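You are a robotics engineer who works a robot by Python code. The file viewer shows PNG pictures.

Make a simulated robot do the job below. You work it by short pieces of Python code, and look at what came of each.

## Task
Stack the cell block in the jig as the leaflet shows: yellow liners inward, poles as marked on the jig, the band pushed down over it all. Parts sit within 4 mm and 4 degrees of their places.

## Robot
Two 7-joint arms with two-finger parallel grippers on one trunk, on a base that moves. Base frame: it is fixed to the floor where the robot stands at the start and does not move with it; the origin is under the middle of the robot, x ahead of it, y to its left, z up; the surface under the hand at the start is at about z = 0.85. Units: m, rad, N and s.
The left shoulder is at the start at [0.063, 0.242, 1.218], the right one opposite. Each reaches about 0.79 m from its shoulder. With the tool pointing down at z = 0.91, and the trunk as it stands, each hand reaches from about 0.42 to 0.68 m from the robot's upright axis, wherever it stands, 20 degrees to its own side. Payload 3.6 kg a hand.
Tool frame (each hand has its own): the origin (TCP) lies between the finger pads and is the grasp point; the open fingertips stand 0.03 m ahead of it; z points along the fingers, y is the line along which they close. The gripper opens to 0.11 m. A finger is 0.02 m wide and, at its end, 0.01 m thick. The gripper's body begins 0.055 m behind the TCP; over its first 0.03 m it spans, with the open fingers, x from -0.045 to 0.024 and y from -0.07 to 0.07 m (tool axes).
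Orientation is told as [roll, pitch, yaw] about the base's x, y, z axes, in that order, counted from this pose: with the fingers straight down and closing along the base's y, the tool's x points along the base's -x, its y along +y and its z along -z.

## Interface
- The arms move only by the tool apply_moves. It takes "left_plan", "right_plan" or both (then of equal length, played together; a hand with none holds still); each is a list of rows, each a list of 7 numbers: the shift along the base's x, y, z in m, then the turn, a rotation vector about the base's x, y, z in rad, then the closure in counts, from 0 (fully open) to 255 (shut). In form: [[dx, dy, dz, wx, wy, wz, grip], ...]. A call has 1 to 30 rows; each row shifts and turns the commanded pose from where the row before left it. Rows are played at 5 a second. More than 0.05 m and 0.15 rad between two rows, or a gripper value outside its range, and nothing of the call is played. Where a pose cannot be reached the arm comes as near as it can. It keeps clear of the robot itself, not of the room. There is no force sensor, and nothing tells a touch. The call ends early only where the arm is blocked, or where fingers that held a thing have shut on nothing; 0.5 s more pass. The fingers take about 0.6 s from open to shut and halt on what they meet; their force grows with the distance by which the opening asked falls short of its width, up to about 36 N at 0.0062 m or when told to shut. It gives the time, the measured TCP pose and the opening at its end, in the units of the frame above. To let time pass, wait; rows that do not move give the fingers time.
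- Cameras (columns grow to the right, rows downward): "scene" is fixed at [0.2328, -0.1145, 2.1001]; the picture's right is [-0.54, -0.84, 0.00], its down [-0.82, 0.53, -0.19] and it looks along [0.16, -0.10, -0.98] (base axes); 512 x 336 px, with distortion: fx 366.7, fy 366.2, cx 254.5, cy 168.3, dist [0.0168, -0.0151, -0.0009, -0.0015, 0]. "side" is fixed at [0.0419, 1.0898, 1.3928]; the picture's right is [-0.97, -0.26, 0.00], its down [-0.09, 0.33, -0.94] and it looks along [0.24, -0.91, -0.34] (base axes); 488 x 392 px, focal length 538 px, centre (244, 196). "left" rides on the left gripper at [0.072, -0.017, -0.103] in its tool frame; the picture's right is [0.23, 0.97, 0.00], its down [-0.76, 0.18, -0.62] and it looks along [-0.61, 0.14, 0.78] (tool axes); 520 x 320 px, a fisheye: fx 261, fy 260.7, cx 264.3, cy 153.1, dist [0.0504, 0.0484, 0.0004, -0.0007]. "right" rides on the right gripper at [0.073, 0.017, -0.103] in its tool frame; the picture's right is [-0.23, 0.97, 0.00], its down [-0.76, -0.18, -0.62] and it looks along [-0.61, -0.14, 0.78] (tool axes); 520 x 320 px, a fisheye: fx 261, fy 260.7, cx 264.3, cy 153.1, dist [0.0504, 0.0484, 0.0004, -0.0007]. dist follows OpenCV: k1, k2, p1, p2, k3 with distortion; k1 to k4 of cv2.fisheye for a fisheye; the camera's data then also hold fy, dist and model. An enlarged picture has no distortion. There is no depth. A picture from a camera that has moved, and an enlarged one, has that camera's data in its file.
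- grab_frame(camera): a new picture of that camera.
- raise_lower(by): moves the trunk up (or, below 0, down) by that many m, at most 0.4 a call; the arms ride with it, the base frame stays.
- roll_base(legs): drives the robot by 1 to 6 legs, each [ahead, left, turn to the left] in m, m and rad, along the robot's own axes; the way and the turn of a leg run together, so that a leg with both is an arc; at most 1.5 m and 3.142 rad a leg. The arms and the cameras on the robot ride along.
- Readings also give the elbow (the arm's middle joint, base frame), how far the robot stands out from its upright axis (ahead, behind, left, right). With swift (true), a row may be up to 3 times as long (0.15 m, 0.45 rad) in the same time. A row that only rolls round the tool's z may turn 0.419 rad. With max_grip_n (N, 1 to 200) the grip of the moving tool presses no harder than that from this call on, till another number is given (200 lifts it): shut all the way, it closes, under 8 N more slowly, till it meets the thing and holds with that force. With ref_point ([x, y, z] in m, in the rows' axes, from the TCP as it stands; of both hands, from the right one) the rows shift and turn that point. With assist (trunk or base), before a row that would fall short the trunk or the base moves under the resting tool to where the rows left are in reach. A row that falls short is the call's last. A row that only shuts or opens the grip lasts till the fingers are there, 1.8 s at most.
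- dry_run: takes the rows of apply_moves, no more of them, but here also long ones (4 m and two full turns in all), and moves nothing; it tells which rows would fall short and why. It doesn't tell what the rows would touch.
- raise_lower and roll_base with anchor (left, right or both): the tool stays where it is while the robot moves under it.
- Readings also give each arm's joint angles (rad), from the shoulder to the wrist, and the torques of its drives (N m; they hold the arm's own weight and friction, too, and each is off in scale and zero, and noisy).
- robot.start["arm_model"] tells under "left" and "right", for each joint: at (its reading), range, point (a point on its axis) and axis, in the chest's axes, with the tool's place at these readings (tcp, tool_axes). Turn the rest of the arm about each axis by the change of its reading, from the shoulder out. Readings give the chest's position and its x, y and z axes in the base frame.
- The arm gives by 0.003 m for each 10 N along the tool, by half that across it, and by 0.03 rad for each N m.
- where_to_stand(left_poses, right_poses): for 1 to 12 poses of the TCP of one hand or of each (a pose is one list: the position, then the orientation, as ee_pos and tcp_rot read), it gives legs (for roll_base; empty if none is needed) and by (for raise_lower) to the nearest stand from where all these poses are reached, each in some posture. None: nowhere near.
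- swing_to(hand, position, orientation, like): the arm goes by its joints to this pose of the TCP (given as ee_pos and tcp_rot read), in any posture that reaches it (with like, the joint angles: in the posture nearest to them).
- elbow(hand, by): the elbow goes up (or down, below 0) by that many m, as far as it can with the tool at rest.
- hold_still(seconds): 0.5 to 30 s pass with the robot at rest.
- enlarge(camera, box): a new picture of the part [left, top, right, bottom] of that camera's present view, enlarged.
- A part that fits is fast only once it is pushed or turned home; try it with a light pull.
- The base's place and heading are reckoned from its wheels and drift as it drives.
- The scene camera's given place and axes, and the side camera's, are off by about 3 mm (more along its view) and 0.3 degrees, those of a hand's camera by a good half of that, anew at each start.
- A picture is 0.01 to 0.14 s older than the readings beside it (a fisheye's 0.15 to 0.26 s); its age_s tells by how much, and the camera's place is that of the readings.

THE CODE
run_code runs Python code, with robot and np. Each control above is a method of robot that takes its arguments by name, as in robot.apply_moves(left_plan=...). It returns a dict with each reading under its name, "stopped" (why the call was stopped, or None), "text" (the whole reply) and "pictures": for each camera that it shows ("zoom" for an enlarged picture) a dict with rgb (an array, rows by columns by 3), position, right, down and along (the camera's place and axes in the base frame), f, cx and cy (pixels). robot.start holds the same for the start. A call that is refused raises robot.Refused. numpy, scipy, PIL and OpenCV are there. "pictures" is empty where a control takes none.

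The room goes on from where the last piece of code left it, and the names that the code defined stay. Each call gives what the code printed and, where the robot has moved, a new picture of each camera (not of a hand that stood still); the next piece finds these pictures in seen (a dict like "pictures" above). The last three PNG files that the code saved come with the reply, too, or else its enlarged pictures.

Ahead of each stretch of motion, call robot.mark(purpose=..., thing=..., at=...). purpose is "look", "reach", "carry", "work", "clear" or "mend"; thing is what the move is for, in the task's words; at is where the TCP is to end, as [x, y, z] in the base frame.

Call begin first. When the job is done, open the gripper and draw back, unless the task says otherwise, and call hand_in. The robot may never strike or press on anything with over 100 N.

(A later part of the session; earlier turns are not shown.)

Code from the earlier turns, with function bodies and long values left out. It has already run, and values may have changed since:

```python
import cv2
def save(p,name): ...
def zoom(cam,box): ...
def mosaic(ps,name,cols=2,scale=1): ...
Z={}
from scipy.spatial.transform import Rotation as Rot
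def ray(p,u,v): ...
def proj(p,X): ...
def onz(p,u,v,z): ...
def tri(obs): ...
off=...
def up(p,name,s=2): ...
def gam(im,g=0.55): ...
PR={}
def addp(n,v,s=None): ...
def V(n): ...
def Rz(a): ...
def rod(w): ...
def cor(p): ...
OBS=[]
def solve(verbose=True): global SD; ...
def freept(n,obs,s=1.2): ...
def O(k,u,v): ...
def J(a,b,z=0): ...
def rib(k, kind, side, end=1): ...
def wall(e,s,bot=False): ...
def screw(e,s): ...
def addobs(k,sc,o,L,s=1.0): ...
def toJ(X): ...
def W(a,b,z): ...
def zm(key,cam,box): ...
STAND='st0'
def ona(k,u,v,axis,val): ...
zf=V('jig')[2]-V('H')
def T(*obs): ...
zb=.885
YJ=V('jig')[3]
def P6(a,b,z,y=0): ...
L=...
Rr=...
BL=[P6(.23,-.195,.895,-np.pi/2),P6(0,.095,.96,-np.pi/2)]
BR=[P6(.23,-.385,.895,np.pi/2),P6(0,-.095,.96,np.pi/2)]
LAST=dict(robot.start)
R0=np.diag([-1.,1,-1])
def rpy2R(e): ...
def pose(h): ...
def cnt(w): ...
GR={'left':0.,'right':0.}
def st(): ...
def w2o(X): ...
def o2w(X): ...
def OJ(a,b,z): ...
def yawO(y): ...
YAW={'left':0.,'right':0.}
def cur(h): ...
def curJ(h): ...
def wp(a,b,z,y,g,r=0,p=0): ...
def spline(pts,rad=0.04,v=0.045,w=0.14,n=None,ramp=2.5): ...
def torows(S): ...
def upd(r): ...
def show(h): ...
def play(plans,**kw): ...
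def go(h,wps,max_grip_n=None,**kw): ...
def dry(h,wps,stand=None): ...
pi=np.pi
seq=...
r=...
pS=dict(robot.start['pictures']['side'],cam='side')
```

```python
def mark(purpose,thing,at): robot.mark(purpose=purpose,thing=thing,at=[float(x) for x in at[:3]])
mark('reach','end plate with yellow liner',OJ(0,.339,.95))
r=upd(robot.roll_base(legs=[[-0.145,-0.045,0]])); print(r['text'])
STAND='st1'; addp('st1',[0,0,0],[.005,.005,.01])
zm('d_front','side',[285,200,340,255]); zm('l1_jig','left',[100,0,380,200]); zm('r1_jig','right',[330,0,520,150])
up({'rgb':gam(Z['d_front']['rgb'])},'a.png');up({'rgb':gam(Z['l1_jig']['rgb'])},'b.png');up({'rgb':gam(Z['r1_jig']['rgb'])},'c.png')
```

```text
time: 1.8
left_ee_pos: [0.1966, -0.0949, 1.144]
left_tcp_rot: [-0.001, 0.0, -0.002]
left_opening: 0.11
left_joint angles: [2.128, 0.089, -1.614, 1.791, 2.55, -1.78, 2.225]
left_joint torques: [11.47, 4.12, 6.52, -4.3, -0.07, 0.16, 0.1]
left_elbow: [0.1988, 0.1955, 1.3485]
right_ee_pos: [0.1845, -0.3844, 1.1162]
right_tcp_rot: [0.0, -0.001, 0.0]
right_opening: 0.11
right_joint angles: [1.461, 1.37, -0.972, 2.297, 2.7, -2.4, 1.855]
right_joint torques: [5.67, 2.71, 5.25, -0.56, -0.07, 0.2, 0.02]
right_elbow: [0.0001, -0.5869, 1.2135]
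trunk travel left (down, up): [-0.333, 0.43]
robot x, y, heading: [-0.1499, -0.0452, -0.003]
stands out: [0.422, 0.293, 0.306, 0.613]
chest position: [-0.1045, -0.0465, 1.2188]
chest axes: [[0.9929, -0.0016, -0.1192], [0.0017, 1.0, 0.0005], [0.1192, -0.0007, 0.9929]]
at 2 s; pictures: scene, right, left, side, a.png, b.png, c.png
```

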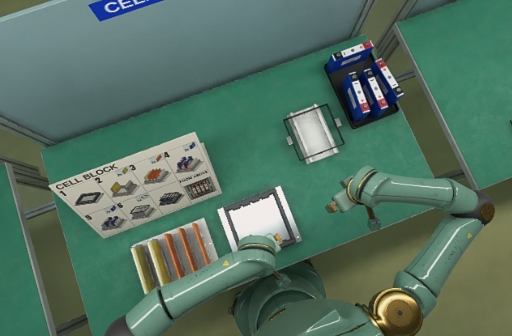

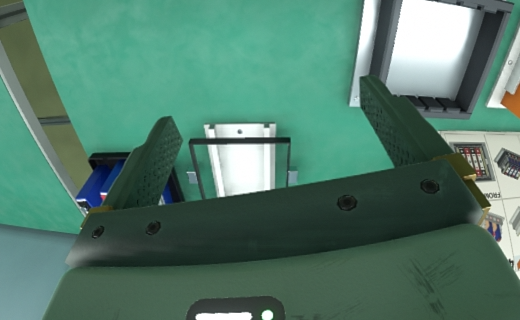

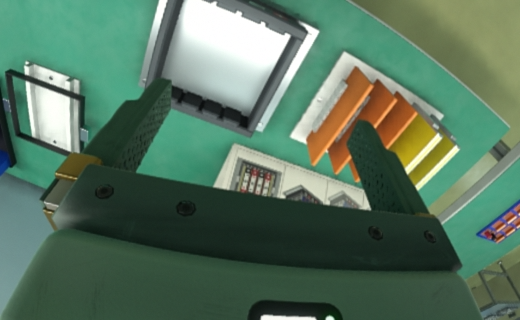

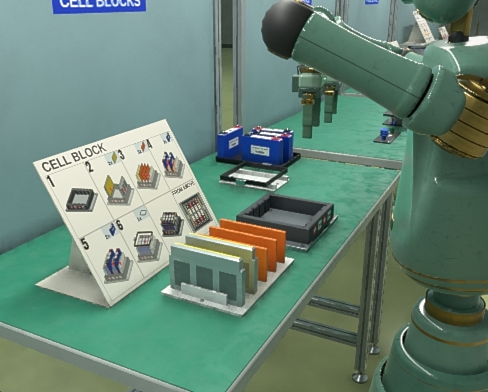

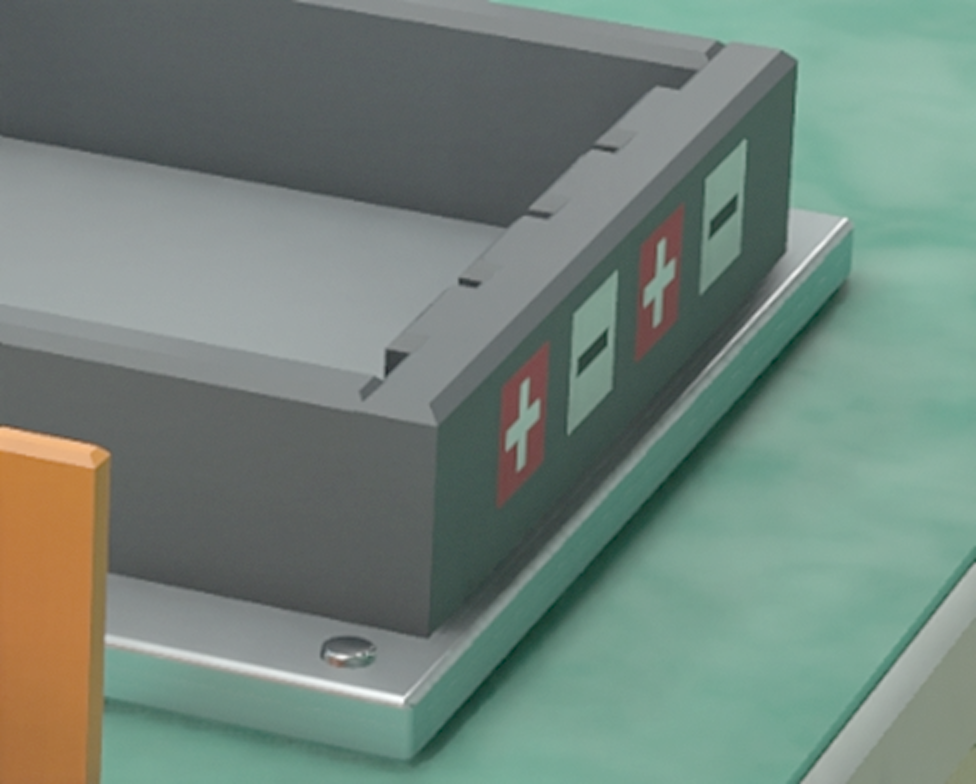

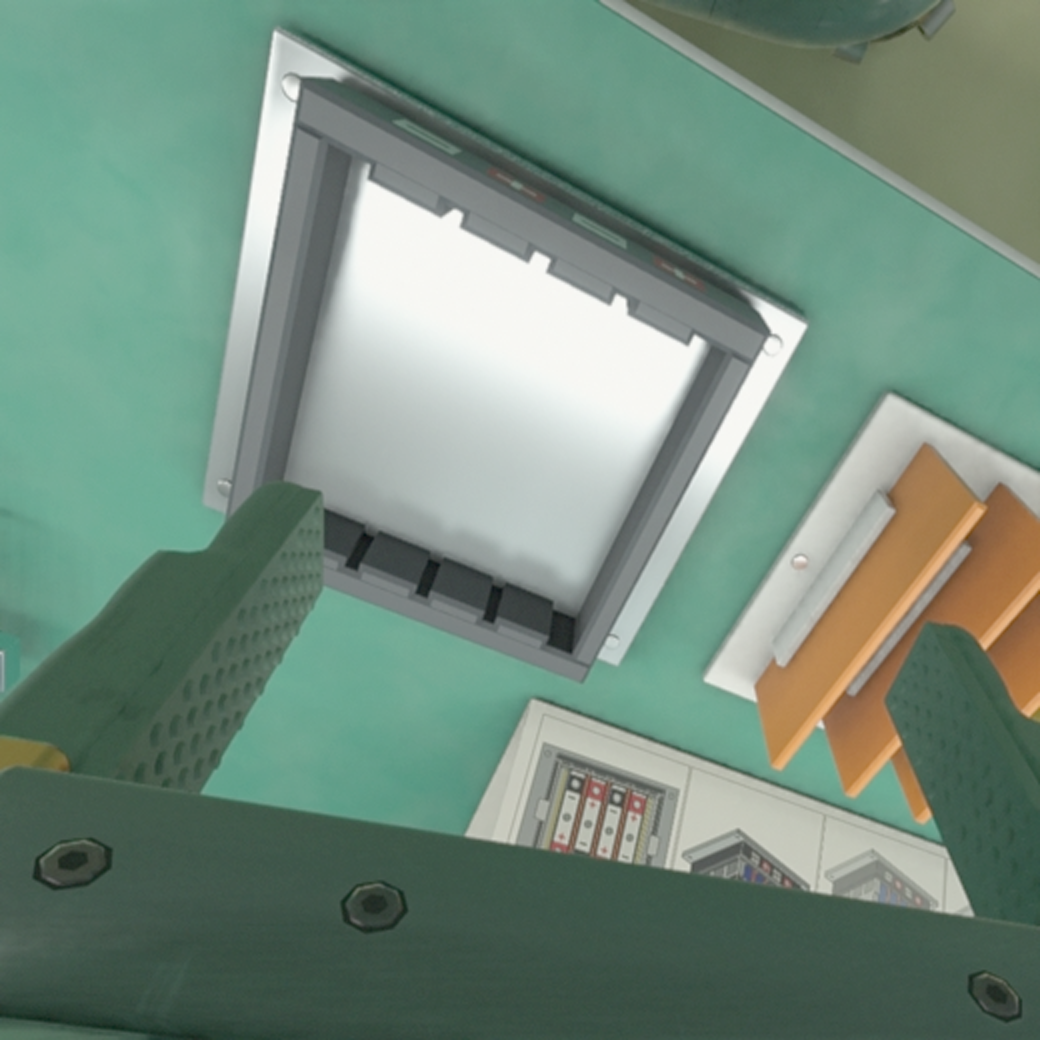

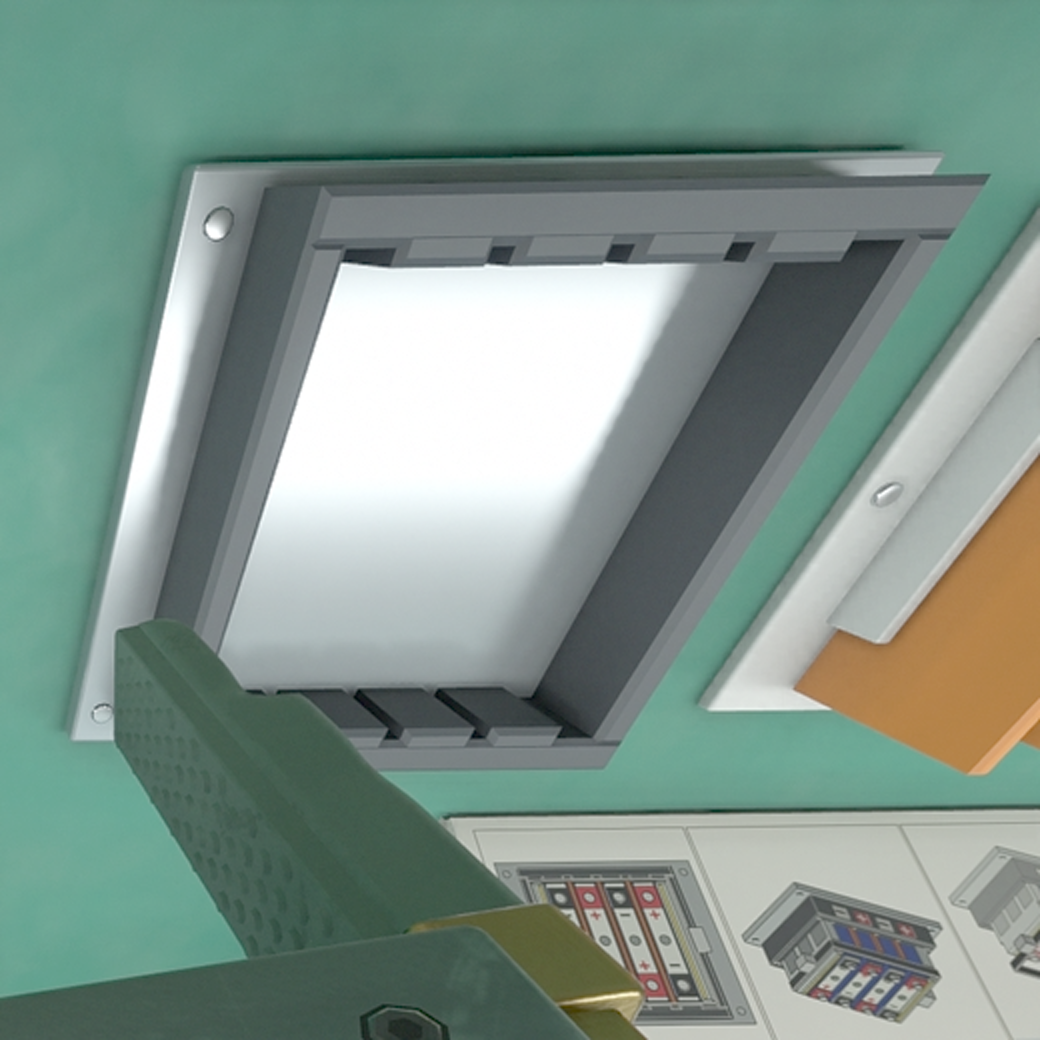

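```python
SH=[.0004]*3+[.001]*3
CT={'left':[],'right':[]}
def setshot(p,src=None):
    src=src or LAST; h=p['cam']; n='sh_%s_%s'%(h,src['time'])
    p['shot']=n; p['tcp']=np.array(src[h+'_ee_pos']); p['Rt']=rpy2R(src[h+'_tcp_rot']).as_matrix()@R0
    R=np.stack([p['right'],p['down'],p['along']],1)
    if n not in [c[0] for c in CT[h]]: CT[h].append((n,p['Rt'].T@(p['position']-p['tcp']),p['Rt'].T@R))
for k,p in Z.items():
    if p['cam'] in('left','right'): setshot(p,robot.start if p['stand']=='st0' else LAST)
def zm(key,cam,box):
    p=zoom(cam,[int(round(b)) for b in box]); p['cam']=cam; p['stand']=STAND; Z[key]=p
    if cam in('left','right'): setshot(p)
    return p
def useshot(k):
    n=Z[k].get('shot')
    if n and n not in PR: addp(n,np.zeros(6),SH)
def addobs(k,sc,o,L,s=1.0):
    useshot(k)
    for fn,u,v in L: OBS.append((k,(u-o[0])/sc,(v-o[1])/sc,fn,s))
useshot('l_jig');useshot('r_jig')
pt=lambda n:(lambda:V('pt_'+n))
addobs('l1_jig',2,(0,0),[(wall(1,1),584,683),(wall(-1,1),769,332),(wall(-1,-1),302,77),(screw(-1,1),772,345),(screw(1,1),611,641),(screw(-1,-1),293,86),(screw(1,-1),226,487),(pt('rscrew'),799,562),(pt('s1n'),981,504),(pt('s1f'),778,769),(pt('s2f'),852,795),(pt('s3f'),922,822),(rib(4,'b',-1,-1),368,179),(rib(1,'b',1,-1),688,344),(rib(3,'b',1,-1),528,263),(rib(2,'b',-1,-1),547,272)])
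addobs('r1_jig',2,(0,0),[(wall(1,1),606,768),(wall(-1,1),991,174),(wall(-1,-1),322,185),(wall(-1,-1,1),267,187),(screw(-1,-1),218,223),(screw(1,-1),101,713),(pt('rscrew'),888,494),(pt('s1f'),980,773),(rib(1,'o',1),552,746),(rib(1,'o',-1),491,746),(rib(2,'o',1),465,746),(rib(2,'o',-1),402,747),(rib(1,'f',-1),438,688),(rib(2,'f',-1),358,689),(rib(4,'o',-1,-1),413,238),(rib(4,'o',1,-1),493,237),(rib(3,'o',1,-1),614,235),(rib(2,'o',1,-1),735,233),(rib(1,'o',1,-1),856,231)])
addobs('d_front',2,(0,0),[(wall(-1,1),437,427),(wall(-1,1,1),430,636),(wall(-1,-1),798,62),(wall(-1,-1,1),787,253),(screw(-1,1),348,648)])
solve()
for n in PR:
    if n[:3] in('cam','st1','jig','sh_'): print(n,V(n),SD[n])
print(CT)
zm('lf1','left',[130,65,190,125]);zm('lf2','left',[330,105,390,165]);zm('lb1','left',[85,140,205,260]);zm('lb2','left',[355,190,445,280])
zm('rf1','right',[140,100,200,160]);zm('rf2','right',[345,62,405,122]);zm('rb1','right',[80,185,170,275]);zm('rb2','right',[328,135,448,255])
mosaic([gam(Z[k]['rgb']) for k in ('lf1','lf2','lb1','lb2')],'a.png',scale=1.25)
mosaic([gam(Z[k]['rgb']) for k in ('rf1','rf2','rb1','rb2')],'b.png',scale=1.25)
zm('s_rack1','scene',[125,210,225,300]);zm('s_band1','scene',[275,95,355,170]); mosaic([Z['s_rack1'],Z['s_band1']],'c.png',cols=1,scale=2)
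```

```text
rms 0.5131488524043718
cam_scene [-0.0006  0.0013 -0.0031 -0.0019 -0.0014  0.0042] [0.0026 0.0025 0.003  0.0022 0.0022 0.0018]
cam_side [ 0.0017  0.001  -0.0003  0.0003  0.0009 -0.0008] [0.0023 0.0022 0.004  0.0014 0.0017 0.0021]
cam_left [-0.0012  0.0001 -0.0005  0.0042  0.0013  0.0037] [0.0013 0.0011 0.0013 0.0024 0.002  0.002 ]
cam_right [ 0.0009  0.0001  0.0007 -0.0006 -0.004  -0.0047] [0.0013 0.0012 0.0014 0.0017 0.0018 0.0018]
jig [ 0.2572 -0.1457  0.9018 -0.2119] [0.0013 0.0012 0.0017 0.0018]
st1 [0.0027 0.0016 0.0031] [0.0008 0.0007 0.0016]
sh_left_0.0 [ 0.0004 -0.0005  0.0002 -0.0001 -0.0002 -0.0003] [0.0004 0.0004 0.0004 0.0009 0.001  0.0009]
sh_right_0.0 [-0.0003  0.0004  0.0001 -0.0003  0.0004  0.001 ] [0.0004 0.0004 0.0004 0.0009 0.001  0.001 ]
sh_left_1.8 [-0.0004  0.0003 -0.0002  0.0004  0.0008  0.0002] [0.0004 0.0004 0.0004 0.001  0.0011 0.001 ]
sh_right_1.8 [ 0.0004 -0.0003 -0.0001 -0.0003 -0.0004 -0.0009] [0.0004 0.0004 0.0004 0.0009 0.001  0.001 ]
{'left': [('sh_left_0.0', array([ 0.074 , -0.0154, -0.1026]), array([[ 0.2281, -0.7624, -0.6056],
       [ 0.9736,  0.1774,  0.1436],
       [-0.0021, -0.6224,  0.7828]])), ('sh_left_1.8', array([ 0.0727, -0.0171, -0.1032]), array([[ 0.2274, -0.7608, -0.6078],
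       [ 0.9738,  0.1771,  0.1427],
       [-0.0009, -0.6243,  0.7812]]))], 'right': [('sh_right_0.0', array([ 0.0739,  0.0176, -0.1047]), array([[-0.2276, -0.7601, -0.6085],
       [ 0.9737, -0.1795, -0.1401],
       [-0.0027, -0.6244,  0.7812]])), ('sh_right_1.8', array([ 0.0742,  0.0178, -0.1041]), array([[-0.2261, -0.7622, -0.6064],
       [ 0.9741, -0.1769, -0.1409],
       [ 0.0001, -0.6226,  0.7825]]))]}
at 2 s; pictures: a.png, b.png, c.png
```

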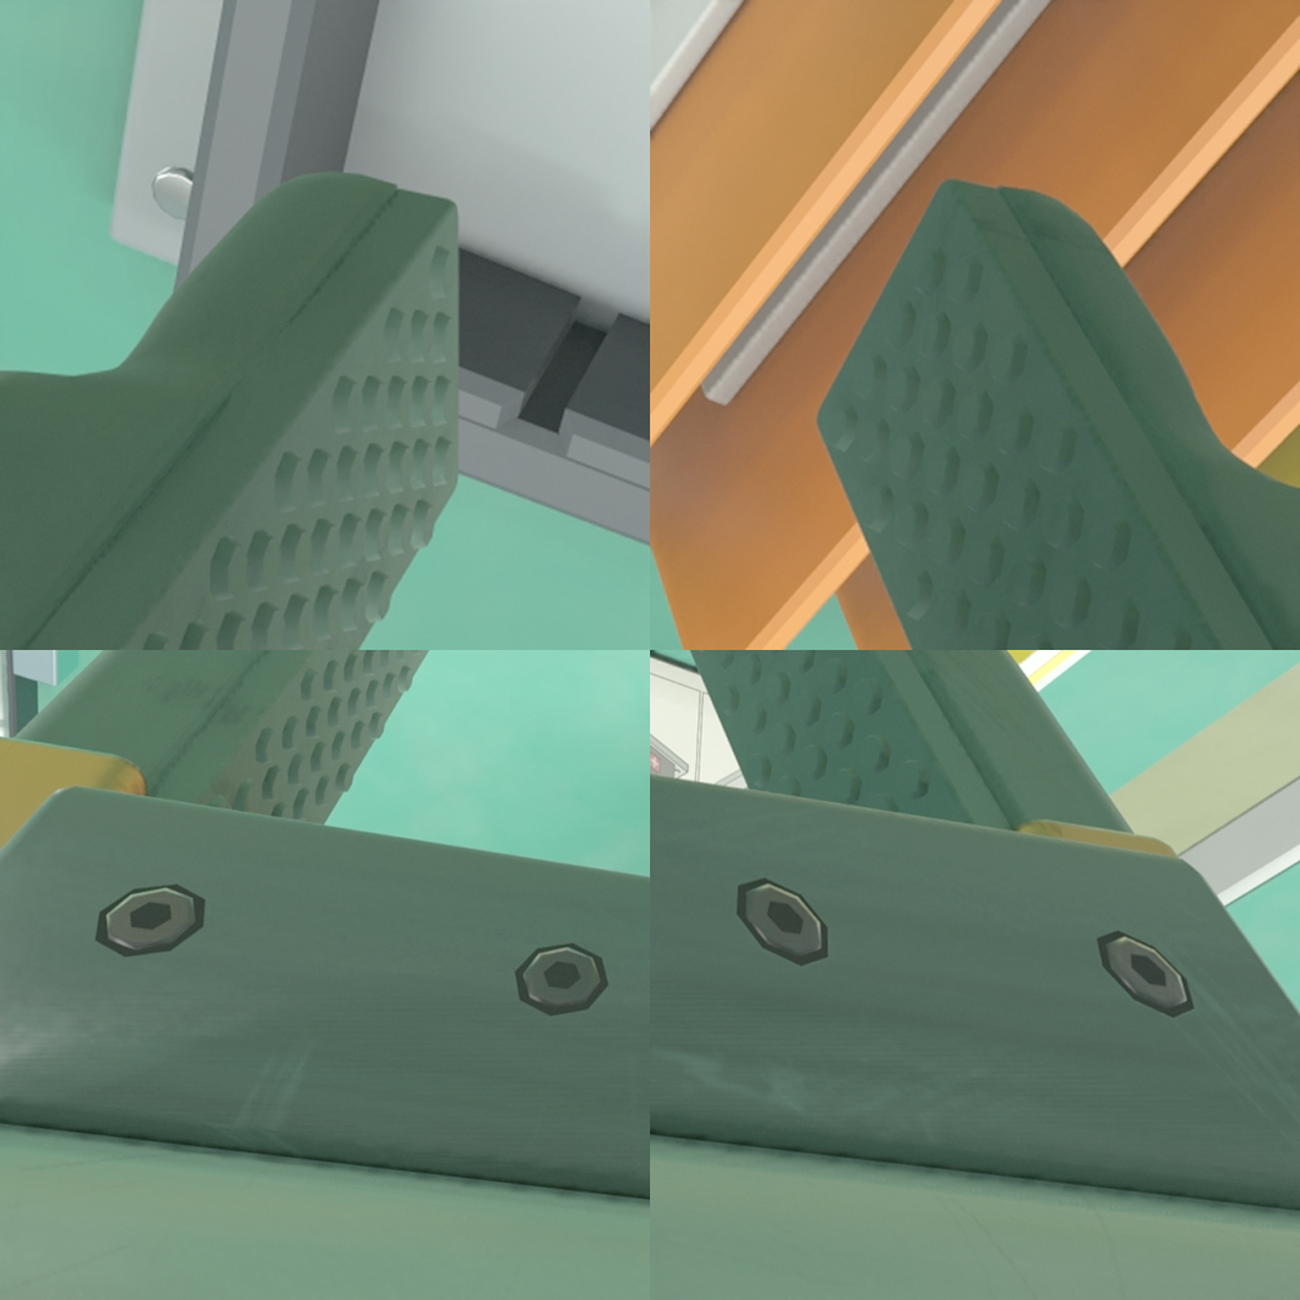

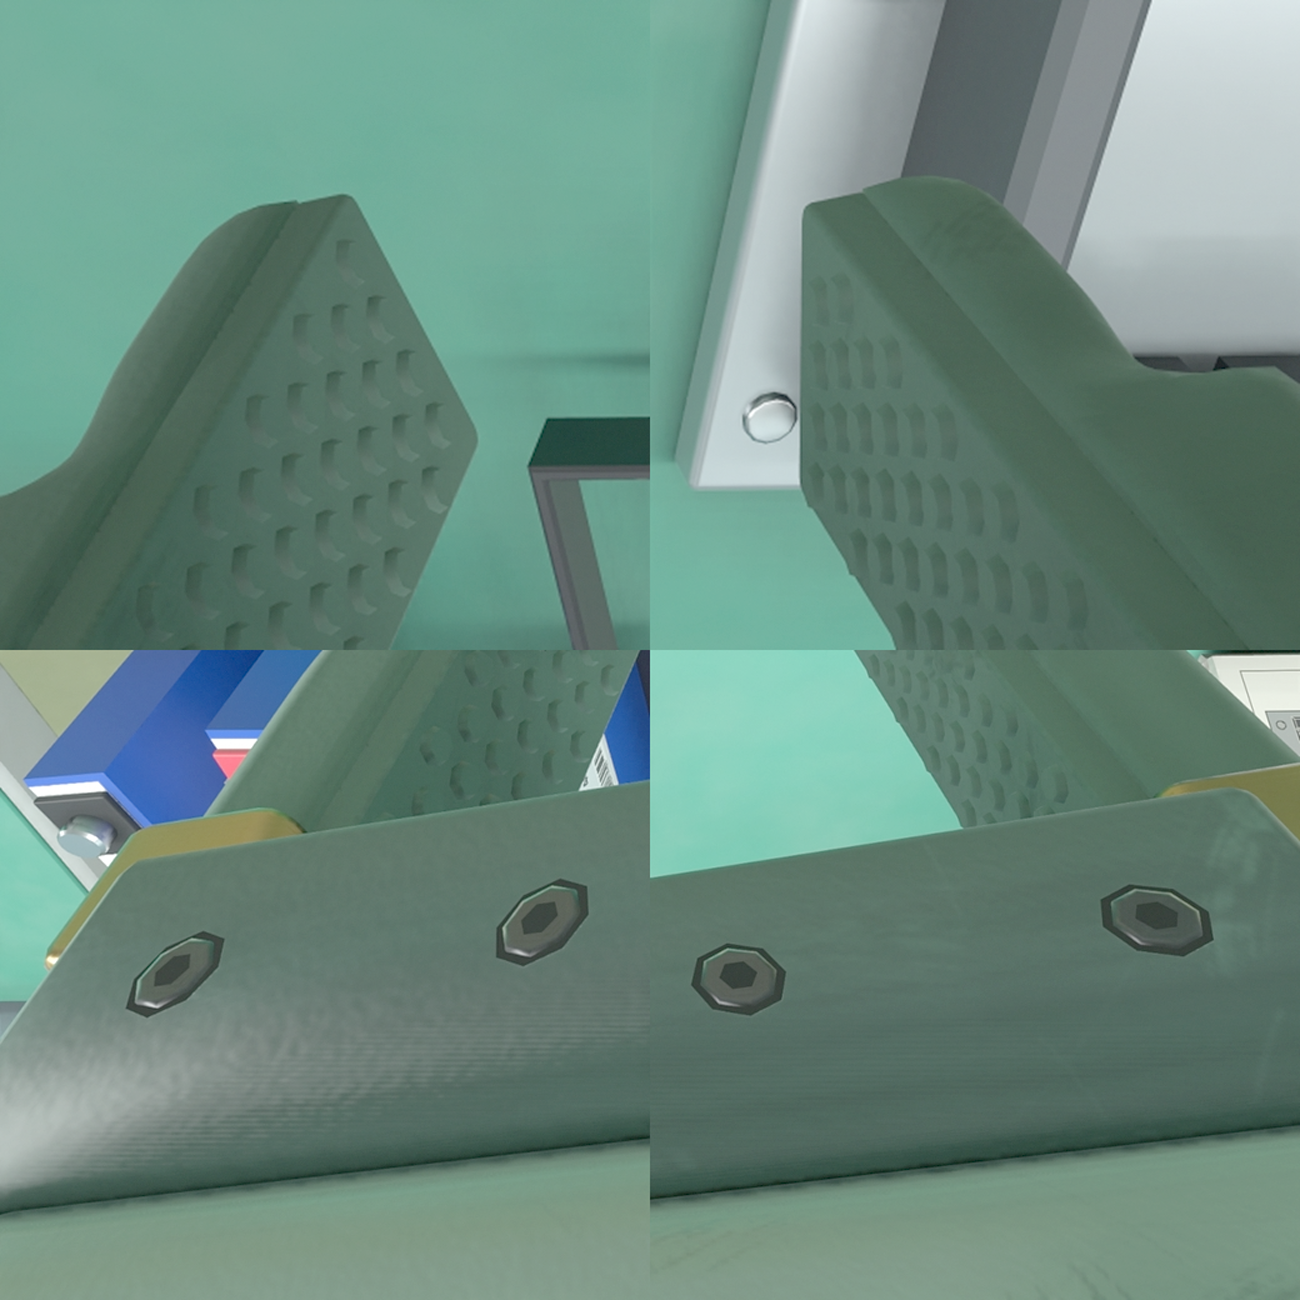

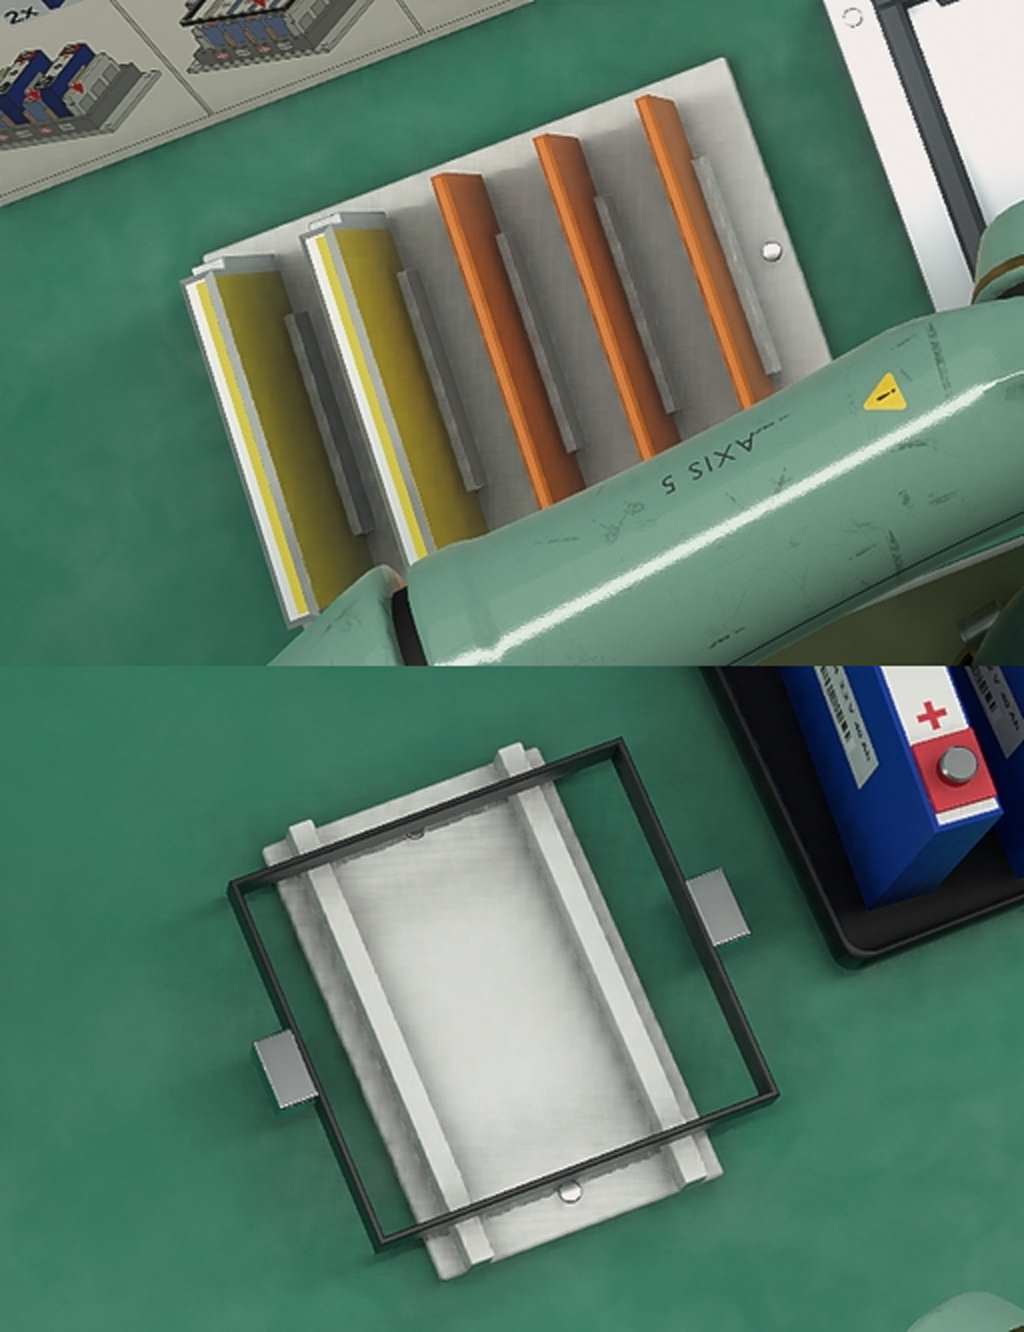

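```python
def camtool(h):
    M=np.diag([1,-1,1]); o='left' if h=='right' else 'right'
    ps=[c[1] for c in CT[h]]+[M@c[1] for c in CT[o]]; Rs=[c[2] for c in CT[h]]+[M@c[2]@np.diag([-1,1,1]) for c in CT[o]]
    U,_,Vt=np.linalg.svd(np.mean(Rs,0)); return np.mean(ps,0),U@Vt
def mkT(k):
    p=dict(Z[k]); o,R=camtool(p['cam']); p.update(position=o,right=R[:,0],down=R[:,1],along=R[:,2],stand='tool',shot=None); Z['T'+k]=p; return 'T'+k
def refreshT():
    for k in list(Z):
        if k[0]=='T': mkT(k[1:])
addp('fing',[.0103,.055,.03],[.0007,.0004,.001]); addp('bsc',[.024,.052,.03,-.063],[.002,.01,.01,.005])
fg=lambda sx,sy:(lambda:V('fing')*[sx,sy,1])
bs=lambda i,sy:(lambda:np.array([V('bsc')[0],sy*V('bsc')[i],V('bsc')[3]]))
addobs(mkT('lf1'),1.25,(0,0),[(fg(1,-1),457,201),(fg(-1,-1),458,488)],2)
addobs(mkT('lf2'),1.25,(650,0),[(fg(1,1),944,179),(fg(-1,1),816,420)],2)
addobs(mkT('rf1'),1.25,(0,0),[(fg(1,-1),350,193),(fg(-1,-1),479,438)],2)
addobs(mkT('rf2'),1.25,(650,0),[(fg(1,1),804,206),(fg(-1,1),800,493)],2)
addobs(mkT('lb1'),1.25,(0,650),[(bs(1,-1),151,915),(bs(2,-1),562,975)])
addobs(mkT('lb2'),1.25,(650,650),[(bs(2,1),784,917),(bs(1,1),1148,969)])
addobs(mkT('rb1'),1.25,(0,650),[(bs(1,-1),172,969),(bs(2,-1),539,916)])
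addobs(mkT('rb2'),1.25,(650,650),[(bs(2,1),738,975),(bs(1,1),1156,916)])
addobs('s_band1',2,(0,666),[(pt('bfl'),226,884),(pt('bfr'),622,737),(pt('bnl'),378,1249),(pt('bnr'),780,1095),(pt('bscrew'),570,1191)])
addobs('s_rack1',2,(0,0),[(pt('s1f'),644,98),(pt('s2f'),541,137),(pt('s3f'),439,176),(pt('rscrew'),771,251),(screw(1,1),852,17)])
solve()
for n in PR:
    if n[:3] in('cam','st1','jig','sh_','fin','bsc'): print(n,V(n),SD[n])
for n,o in {'e1 n in':[O('d_ep',516,105),O('l_ep',334,1089)],'e1 n out':[O('d_ep',488,132),O('l_ep',398,1138)],
'e2 n in':[O('d_ep',411,198),O('l_ep',561,1261)],'e2 n out':[O('d_ep',380,227),O('l_ep',618,1305)],
'e1 f out':[O('d_ep2',1061,65),O('l_ep2',1045,1243)],'e2 f out':[O('d_ep2',936,149),O('l_ep2',1316,1375)]}.items(): print(n,*T(*o))
for n in ('s1n','s1f','s2n','s2f','s3n','s3f'): print(n,toJ(V('pt_'+n)))
g=cnt(.04)
mark('reach','end plate with yellow liner',OJ(0,.3385,.95))
r=go('left',[wp(0,.3385,1.07,0,g),wp(0,.3385,1.005,0,g)],rad=.06)
zm('l2','left',[170,0,370,200]); up(Z['l2'],'a.png'); zm('d2','side',[160,190,270,290]); up(Z['d2'],'b.png')
print(CT['left'][-1])
```

```text
rms 0.5385078996074337
cam_scene [-0.0009  0.0013 -0.0031 -0.0008 -0.0018  0.0023] [0.0025 0.0024 0.0021 0.002  0.002  0.0011]
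cam_side [ 0.0027  0.0017 -0.0002 -0.     -0.0008 -0.0017] [0.0017 0.0019 0.003  0.0012 0.0011 0.0019]
cam_left [-0.0012 -0.0003  0.0014  0.0031  0.0007  0.0008] [0.0002 0.0005 0.001  0.0016 0.0011 0.0007]
cam_right [ 0.0005  0.0011  0.0026  0.0007 -0.0024 -0.0058] [0.0002 0.0005 0.001  0.0015 0.001  0.0007]
jig [ 0.2586 -0.1461  0.9004 -0.2102] [0.0007 0.0004 0.0014 0.0011]
st1 [0.0027 0.0013 0.0025] [0.0007 0.0007 0.0016]
sh_left_0.0 [ 0.0003 -0.0005  0.0005  0.0001  0.     -0.0006] [0.0004 0.0004 0.0004 0.0009 0.0009 0.0009]
sh_right_0.0 [-0.0003  0.0005 -0.0001 -0.0007  0.0002  0.0008] [0.0004 0.0004 0.0003 0.0009 0.0009 0.0009]
sh_left_1.8 [-0.0004  0.0004 -0.0002  0.0004  0.0009 -0.    ] [0.0004 0.0004 0.0004 0.001  0.0011 0.0009]
sh_right_1.8 [ 0.0004 -0.0003 -0.0002 -0.0007 -0.0005 -0.0008] [0.0004 0.0004 0.0004 0.0009 0.001  0.001 ]
fing [0.0097 0.0555 0.0294] [0.0001 0.0004 0.0009]
bsc [ 0.023   0.0459  0.0252 -0.0639] [0.0003 0.0004 0.0002 0.0009]
e1 n in [-0.0737  0.3314  0.9516] [0. 0.]
e1 n out [-0.0738  0.346   0.9512] [0. 0.]
e2 n in [-0.0738  0.3835  0.9517] [0. 0.]
e2 n out [-0.0738  0.3979  0.9513] [0. 0.]
e1 f out [0.0741 0.3454 0.9513] [0.0004 0.0004]
e2 f out [0.0741 0.3974 0.9514] [0.0004 0.0004]
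s1n [-0.0785  0.1957  0.9325]
s1f [0.0782 0.196  0.9317]
s2n [-0.0784  0.2418  0.9321]
s2f [0.0783 0.2422 0.9316]
s3n [-0.0784  0.288   0.9325]
s3f [0.0777 0.2879 0.9319]
left J [ 0.0008  0.3374  1.0056  0.002   0.004  -0.0013] open 0.0411 q [1.669, 0.833, -1.611, 1.829, 2.126, -1.847, 1.37] tau [13.74, 1.82, 7.42, -1.24, 0.07, 0.0, 0.14] t 4.8
('sh_left_4.8', array([ 0.0723, -0.016 , -0.1029]), array([[ 0.2278, -0.7609, -0.6075],
       [ 0.9737,  0.1775,  0.1428],
       [-0.0008, -0.624 ,  0.7815]]))
at 5 s; pictures: scene, left, side, a.png, b.png
```

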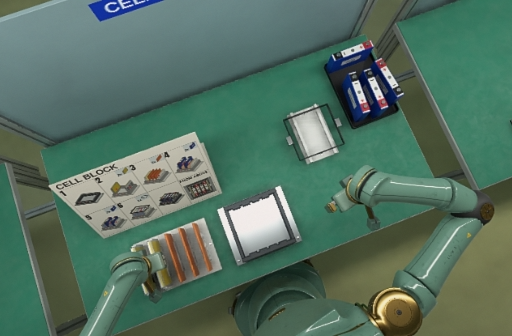

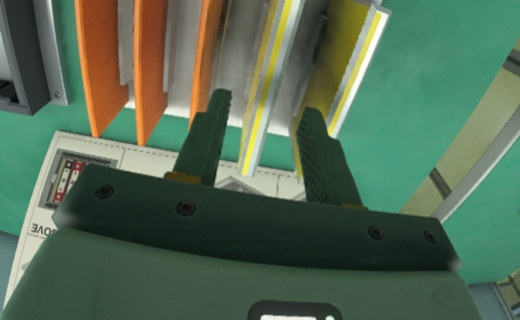

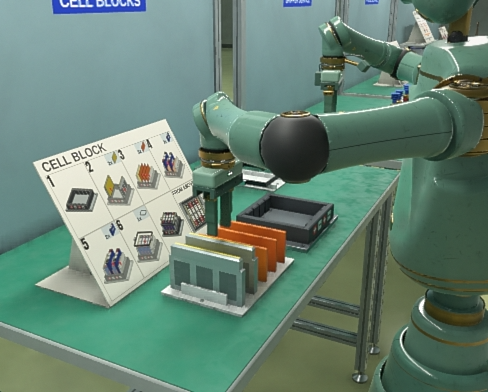

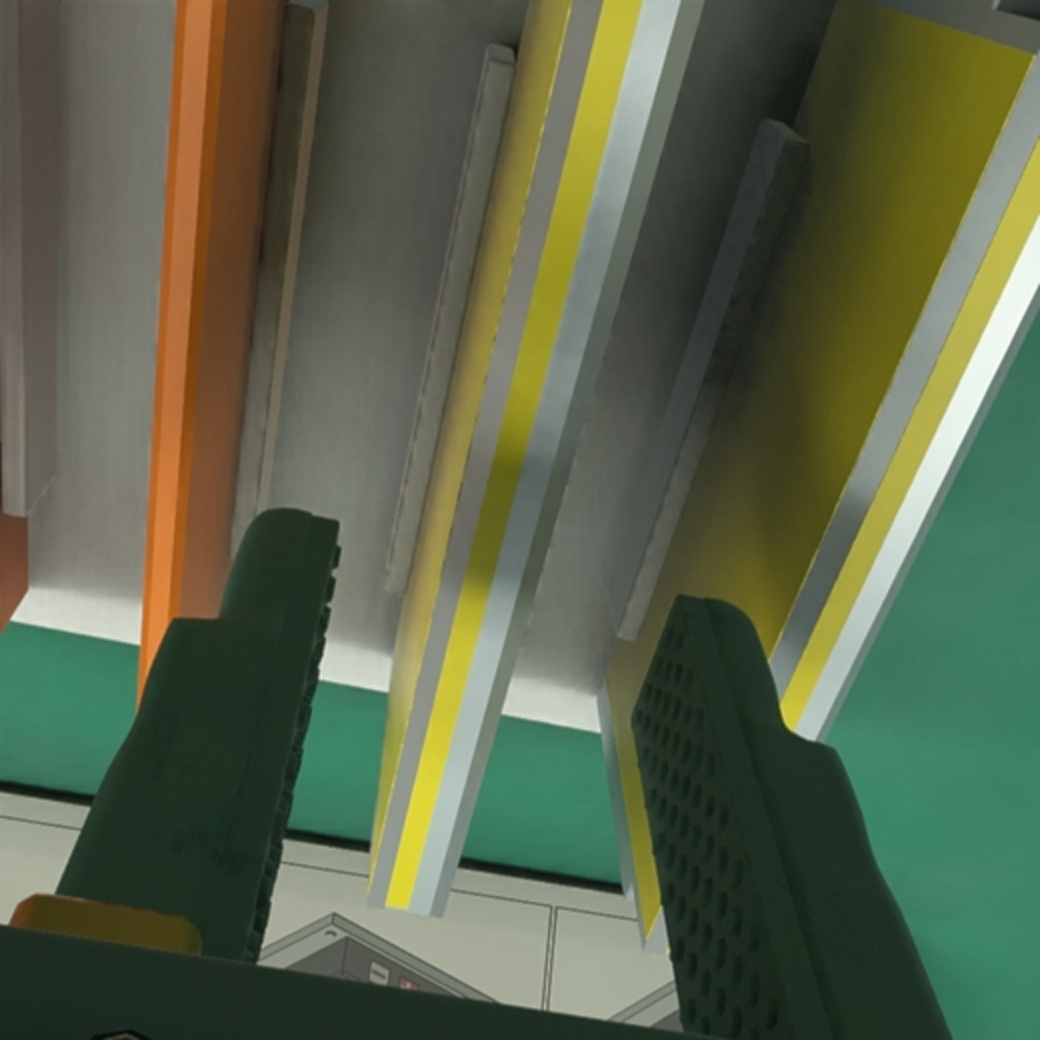

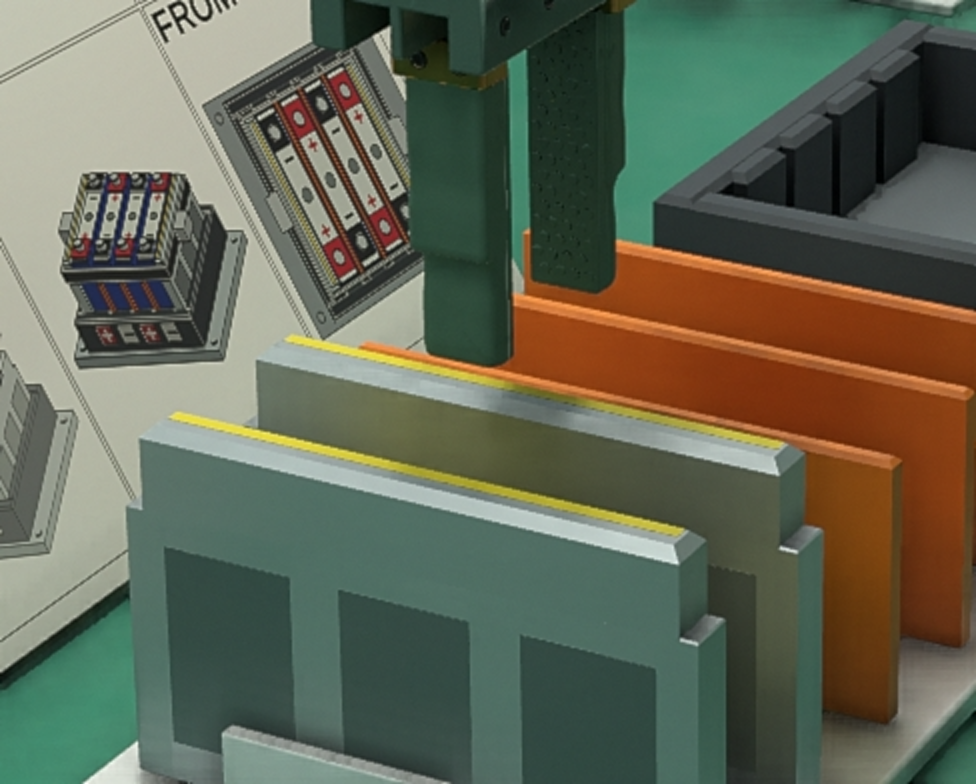

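```python
def camTCP(k):
    # tool pose (jig coords) implied by a hand picture's camera pose, with its fitted shot correction
    p=Z[k]; o,R=camtool(p['cam']); e=V('cam_'+p['cam']); o=o+R@e[:3]; R=R@rod(e[3:])
    c=cor(p); Rc=np.stack([c['right'],c['down'],c['along']],1); Rt=Rc@R.T; t=c['position']-Rt@o
    return toJ(t),Rot.from_matrix(Rz(-V('jig')[3])@Rt@R0).as_euler('xyz')
print(camTCP('l2'))
for u,v in [(368,907),(443,918),(572,0),(702,0)]: print(ona('l2',u/2,v/2,2,.9514))
for u,v in [(531,283),(605,294)]: print('finger',ona('d2',u/2,v/2,1,.338-.0205))
for u,v in [(256,360),(778,476)]: print('plate',ona('d2',u/2,v/2,1,.3457))
```

```text
(array([0.0019, 0.3382, 1.0051]), array([ 0.0027,  0.0035, -0.0009]))
[0.0764 0.333  0.9514]
[0.076  0.3467 0.9514]
[-0.0623  0.3324  0.9514]
[-0.0655  0.3462  0.9514]
finger [0.0092 0.3175 0.974 ]
finger [-0.0118  0.3175  0.9751]
plate [0.0735 0.3457 0.951 ]
plate [-0.0737  0.3457  0.9511]
at 5 s; pictures: none, as the robot has not moved
```

```python
B={}  # believed tool pose in jig coordinates: a,b,z,roll,pitch,yaw
def jp(a,b,z,y,g,r=0,p=0): return np.array([a,b,z,r,p,y,g],float)
def j2o(S):
    S=np.array(S); out=S.copy()
    for i,q in enumerate(S): out[i,:3]=OJ(*q[:3]); out[i,5]=yawO(q[5])
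    return out
def plan(h,wps,**kw): return spline([np.r_[B[h],GR[h]]]+list(wps),**kw)
def run(plans,**kw):
    r=play({h:j2o(S) for h,S in plans.items()},**kw)
    for h,S in plans.items(): B[h]=S[-1,:6].copy()
    return r
def mv(h,wps,max_grip_n=None,**kw):
    return run({h:plan(h,wps,**kw)},**({} if max_grip_n is None else dict(max_grip_n=max_grip_n)))
def grip(h,g,**kw):
    r=upd(robot.apply_moves(**{h+'_plan':[[0,0,0,0,0,0,float(g)]]},**kw)); GR[h]=g; show(h); return r
B['left']=np.array([-.0003,.3372,1.005,.002,.003,-.001])
mark('reach','end plate with yellow liner',OJ(0,.3387,.95))
mv('left',[jp(0,.3387,.95,0,cnt(.03))],v=.025)
grip('left',255)
zm('l3','left',[170,0,370,200]); print(camTCP('l3')); up(Z['l3'],'a.png')
```

```text
left J [ 0.0008  0.3399  0.9503  0.001  -0.001  -0.0003] open 0.0303 q [1.539, 0.827, -1.616, 1.805, 1.967, -1.737, 1.309] tau [13.45, 1.36, 7.2, -1.21, -0.02, 0.17, 0.12] t 6.3
left J [ 0.001   0.3385  0.9496 -0.004   0.      0.0007] open 0.0139 q [1.538, 0.826, -1.614, 1.801, 1.967, -1.733, 1.307] tau [13.14, 3.34, 7.12, -0.75, -0.18, -0.16, 0.01] t 6.8
(array([0.0015, 0.3393, 0.9491]), array([-0.0003,  0.0017,  0.0004]))
at 7 s; pictures: scene, left, side, a.png
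```

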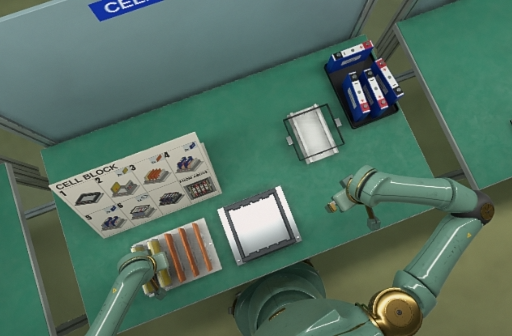

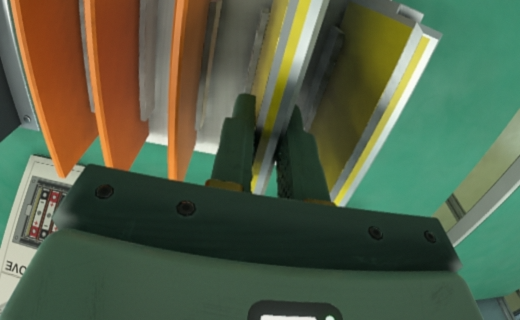

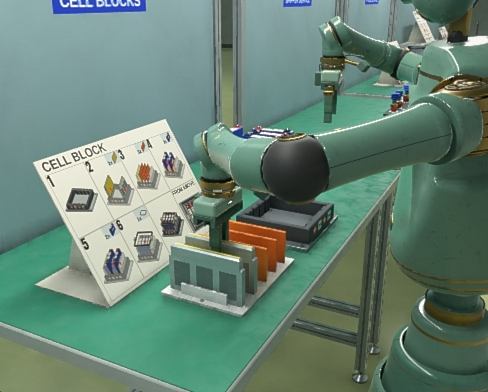

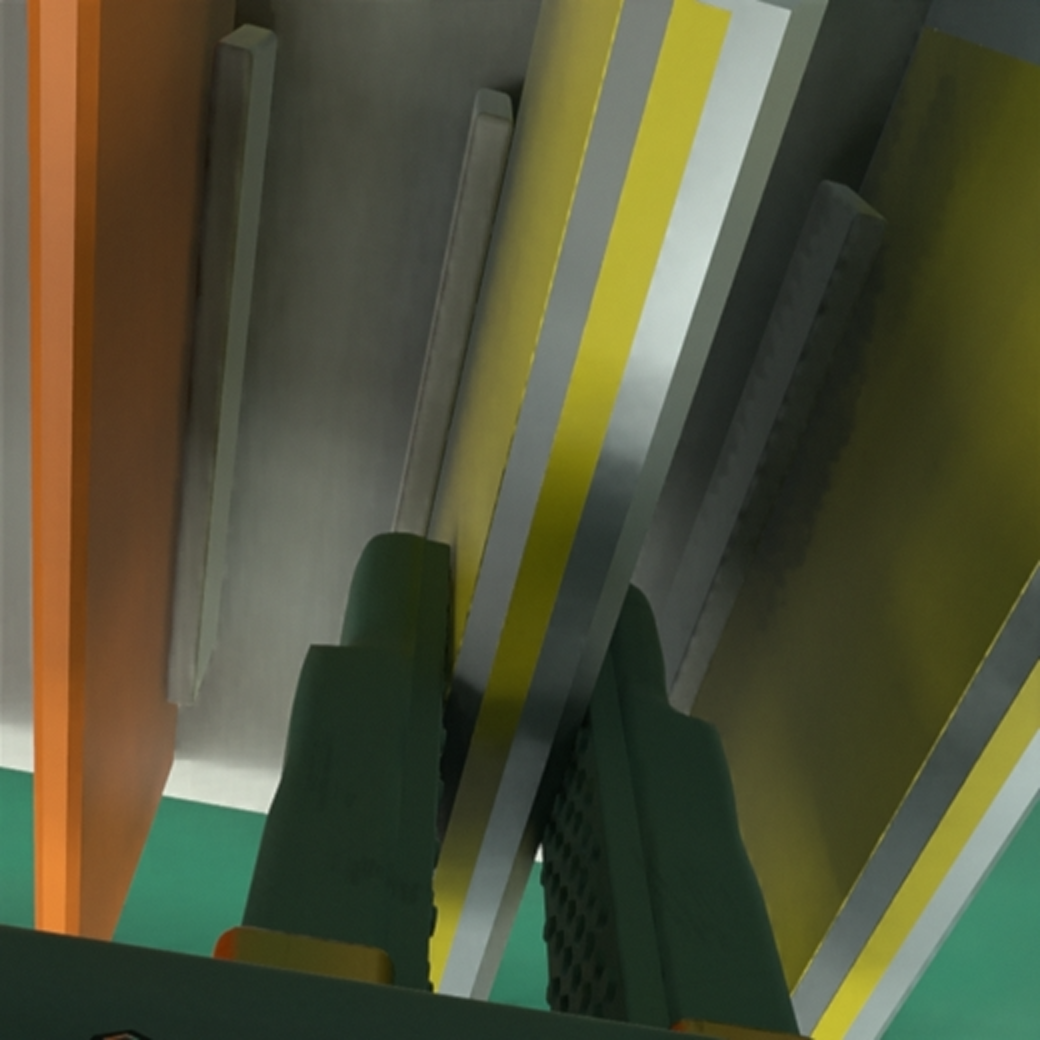

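```python
mark('carry','end plate with yellow liner',OJ(0,.0723,.955))
mv('left',[jp(0,.3387,1.055,0,255),jp(0,.0723,1.055,0,255),jp(0,.0723,1.002,0,255)],rad=[.025,.04],v=.04)
def rawpx(cam,X):
    p=dict(robot.grab_frame(camera=cam)['pictures'][cam]); p.update(cam=cam,stand=STAND); c=cor(p)
    Y=np.atleast_2d(X)-c['position']; x=Y@c['right'];y=Y@c['down'];z=Y@c['along']
    if cam in('left','right'):
        r=np.hypot(x,y); th=np.arctan2(r,z); td=th*(1+.0504*th**2+.0484*th**4+.0004*th**6-.0007*th**8)
        return np.c_[264.3+261*td*x/r,153.1+260.7*td*y/r]
    return np.c_[p['cx']+p['f']*x/z,p['cy']+p['f']*y/z]
SZ={'left':(520,320),'right':(520,320),'scene':(512,336),'side':(488,392)}
def zat(key,cam,abz,size):
    u,v=rawpx(cam,W(*abz))[0]; w,h=SZ[cam]; sx=size/2; sy=sx*{'scene':.65,'side':.8}.get(cam,1)
    u=np.clip(u,sx,w-sx); v=np.clip(v,sy,h-sy)
    return zm(key,cam,[u-sx,v-sy,u+sx,v+sy])
def loop(pts): return [(pts[i],pts[(i+1)%len(pts)]) for i in range(len(pts))]
def jigsegs():
    S=[]
    for e in(1,-1):
        for k in range(1,5): S+=loop([rib(k,'i',-1,e)(),rib(k,'i',1,e)(),rib(k,'o',1,e)(),rib(k,'o',-1,e)()])
    return S+loop([wall(1,1)(),wall(1,-1)(),wall(-1,-1)(),wall(-1,1)()])
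def boxsegs(a,b,z0,z1,ha,hb,yaw=0):
    c=[np.array([a,b,0])+Rz(yaw)@[sa*ha,sb*hb,0] for sa,sb in[(1,1),(1,-1),(-1,-1),(-1,1)]]
    lo=[W(q[0],q[1],z0) for q in c];hi=[W(q[0],q[1],z1) for q in c]
    return loop(lo)+loop(hi)+list(zip(lo,hi))
def ov(k,groups=(),s=1.5,g=.6):
    im=cv2.resize(gam(Z[k]['rgb'],g),None,fx=s,fy=s,interpolation=cv2.INTER_CUBIC); c=cor(Z[k])
    for segs,col in zip(groups,[(255,0,0),(0,0,255),(255,0,255)]):
        for A,Bq in segs:
            n=max(2,int(np.linalg.norm(A-Bq)/.0015)); X=A+np.linspace(0,1,n)[:,None]*(Bq-A)
            X=X[(X-c['position'])@c['along']>.01]
            for u,v in proj(c,X)*s-.5:
                if -5<u<3000 and -5<v<3000: cv2.circle(im,(int(u*16),int(v*16)),12,col,-1,cv2.LINE_AA,4)
    return im
zat('l4','left',(.06,.04,.9),110);zat('r4n','right',(-.075,.07,.91),50);zat('r4f','right',(.075,.07,.91),50);zat('d4','side',(0,.07,.92),95)
G=[jigsegs(),boxsegs(0,.0723,.909,.984,.079,.007)]
mosaic([ov(k,G) for k in('l4','r4n','r4f','d4')],'a.png'); print(camTCP('l4'))
zat('s4','scene',(0,.07,.95),100); mosaic([ov('s4',G,2.5)],'b.png',cols=1)
```

```text
left J [ 0.0012  0.0731  1.0001  0.001   0.001  -0.0003] open 0.0139 q [1.709, 0.129, -1.681, 1.655, 2.128, -1.765, 1.857] tau [16.68, 1.73, 8.67, -2.22, -0.03, 0.09, 0.13] t 9.7
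(array([0.0012, 0.0731, 1.0007]), array([ 0.0007,  0.002 , -0.0001]))
at 10 s; pictures: scene, left, side, a.png, b.png
```

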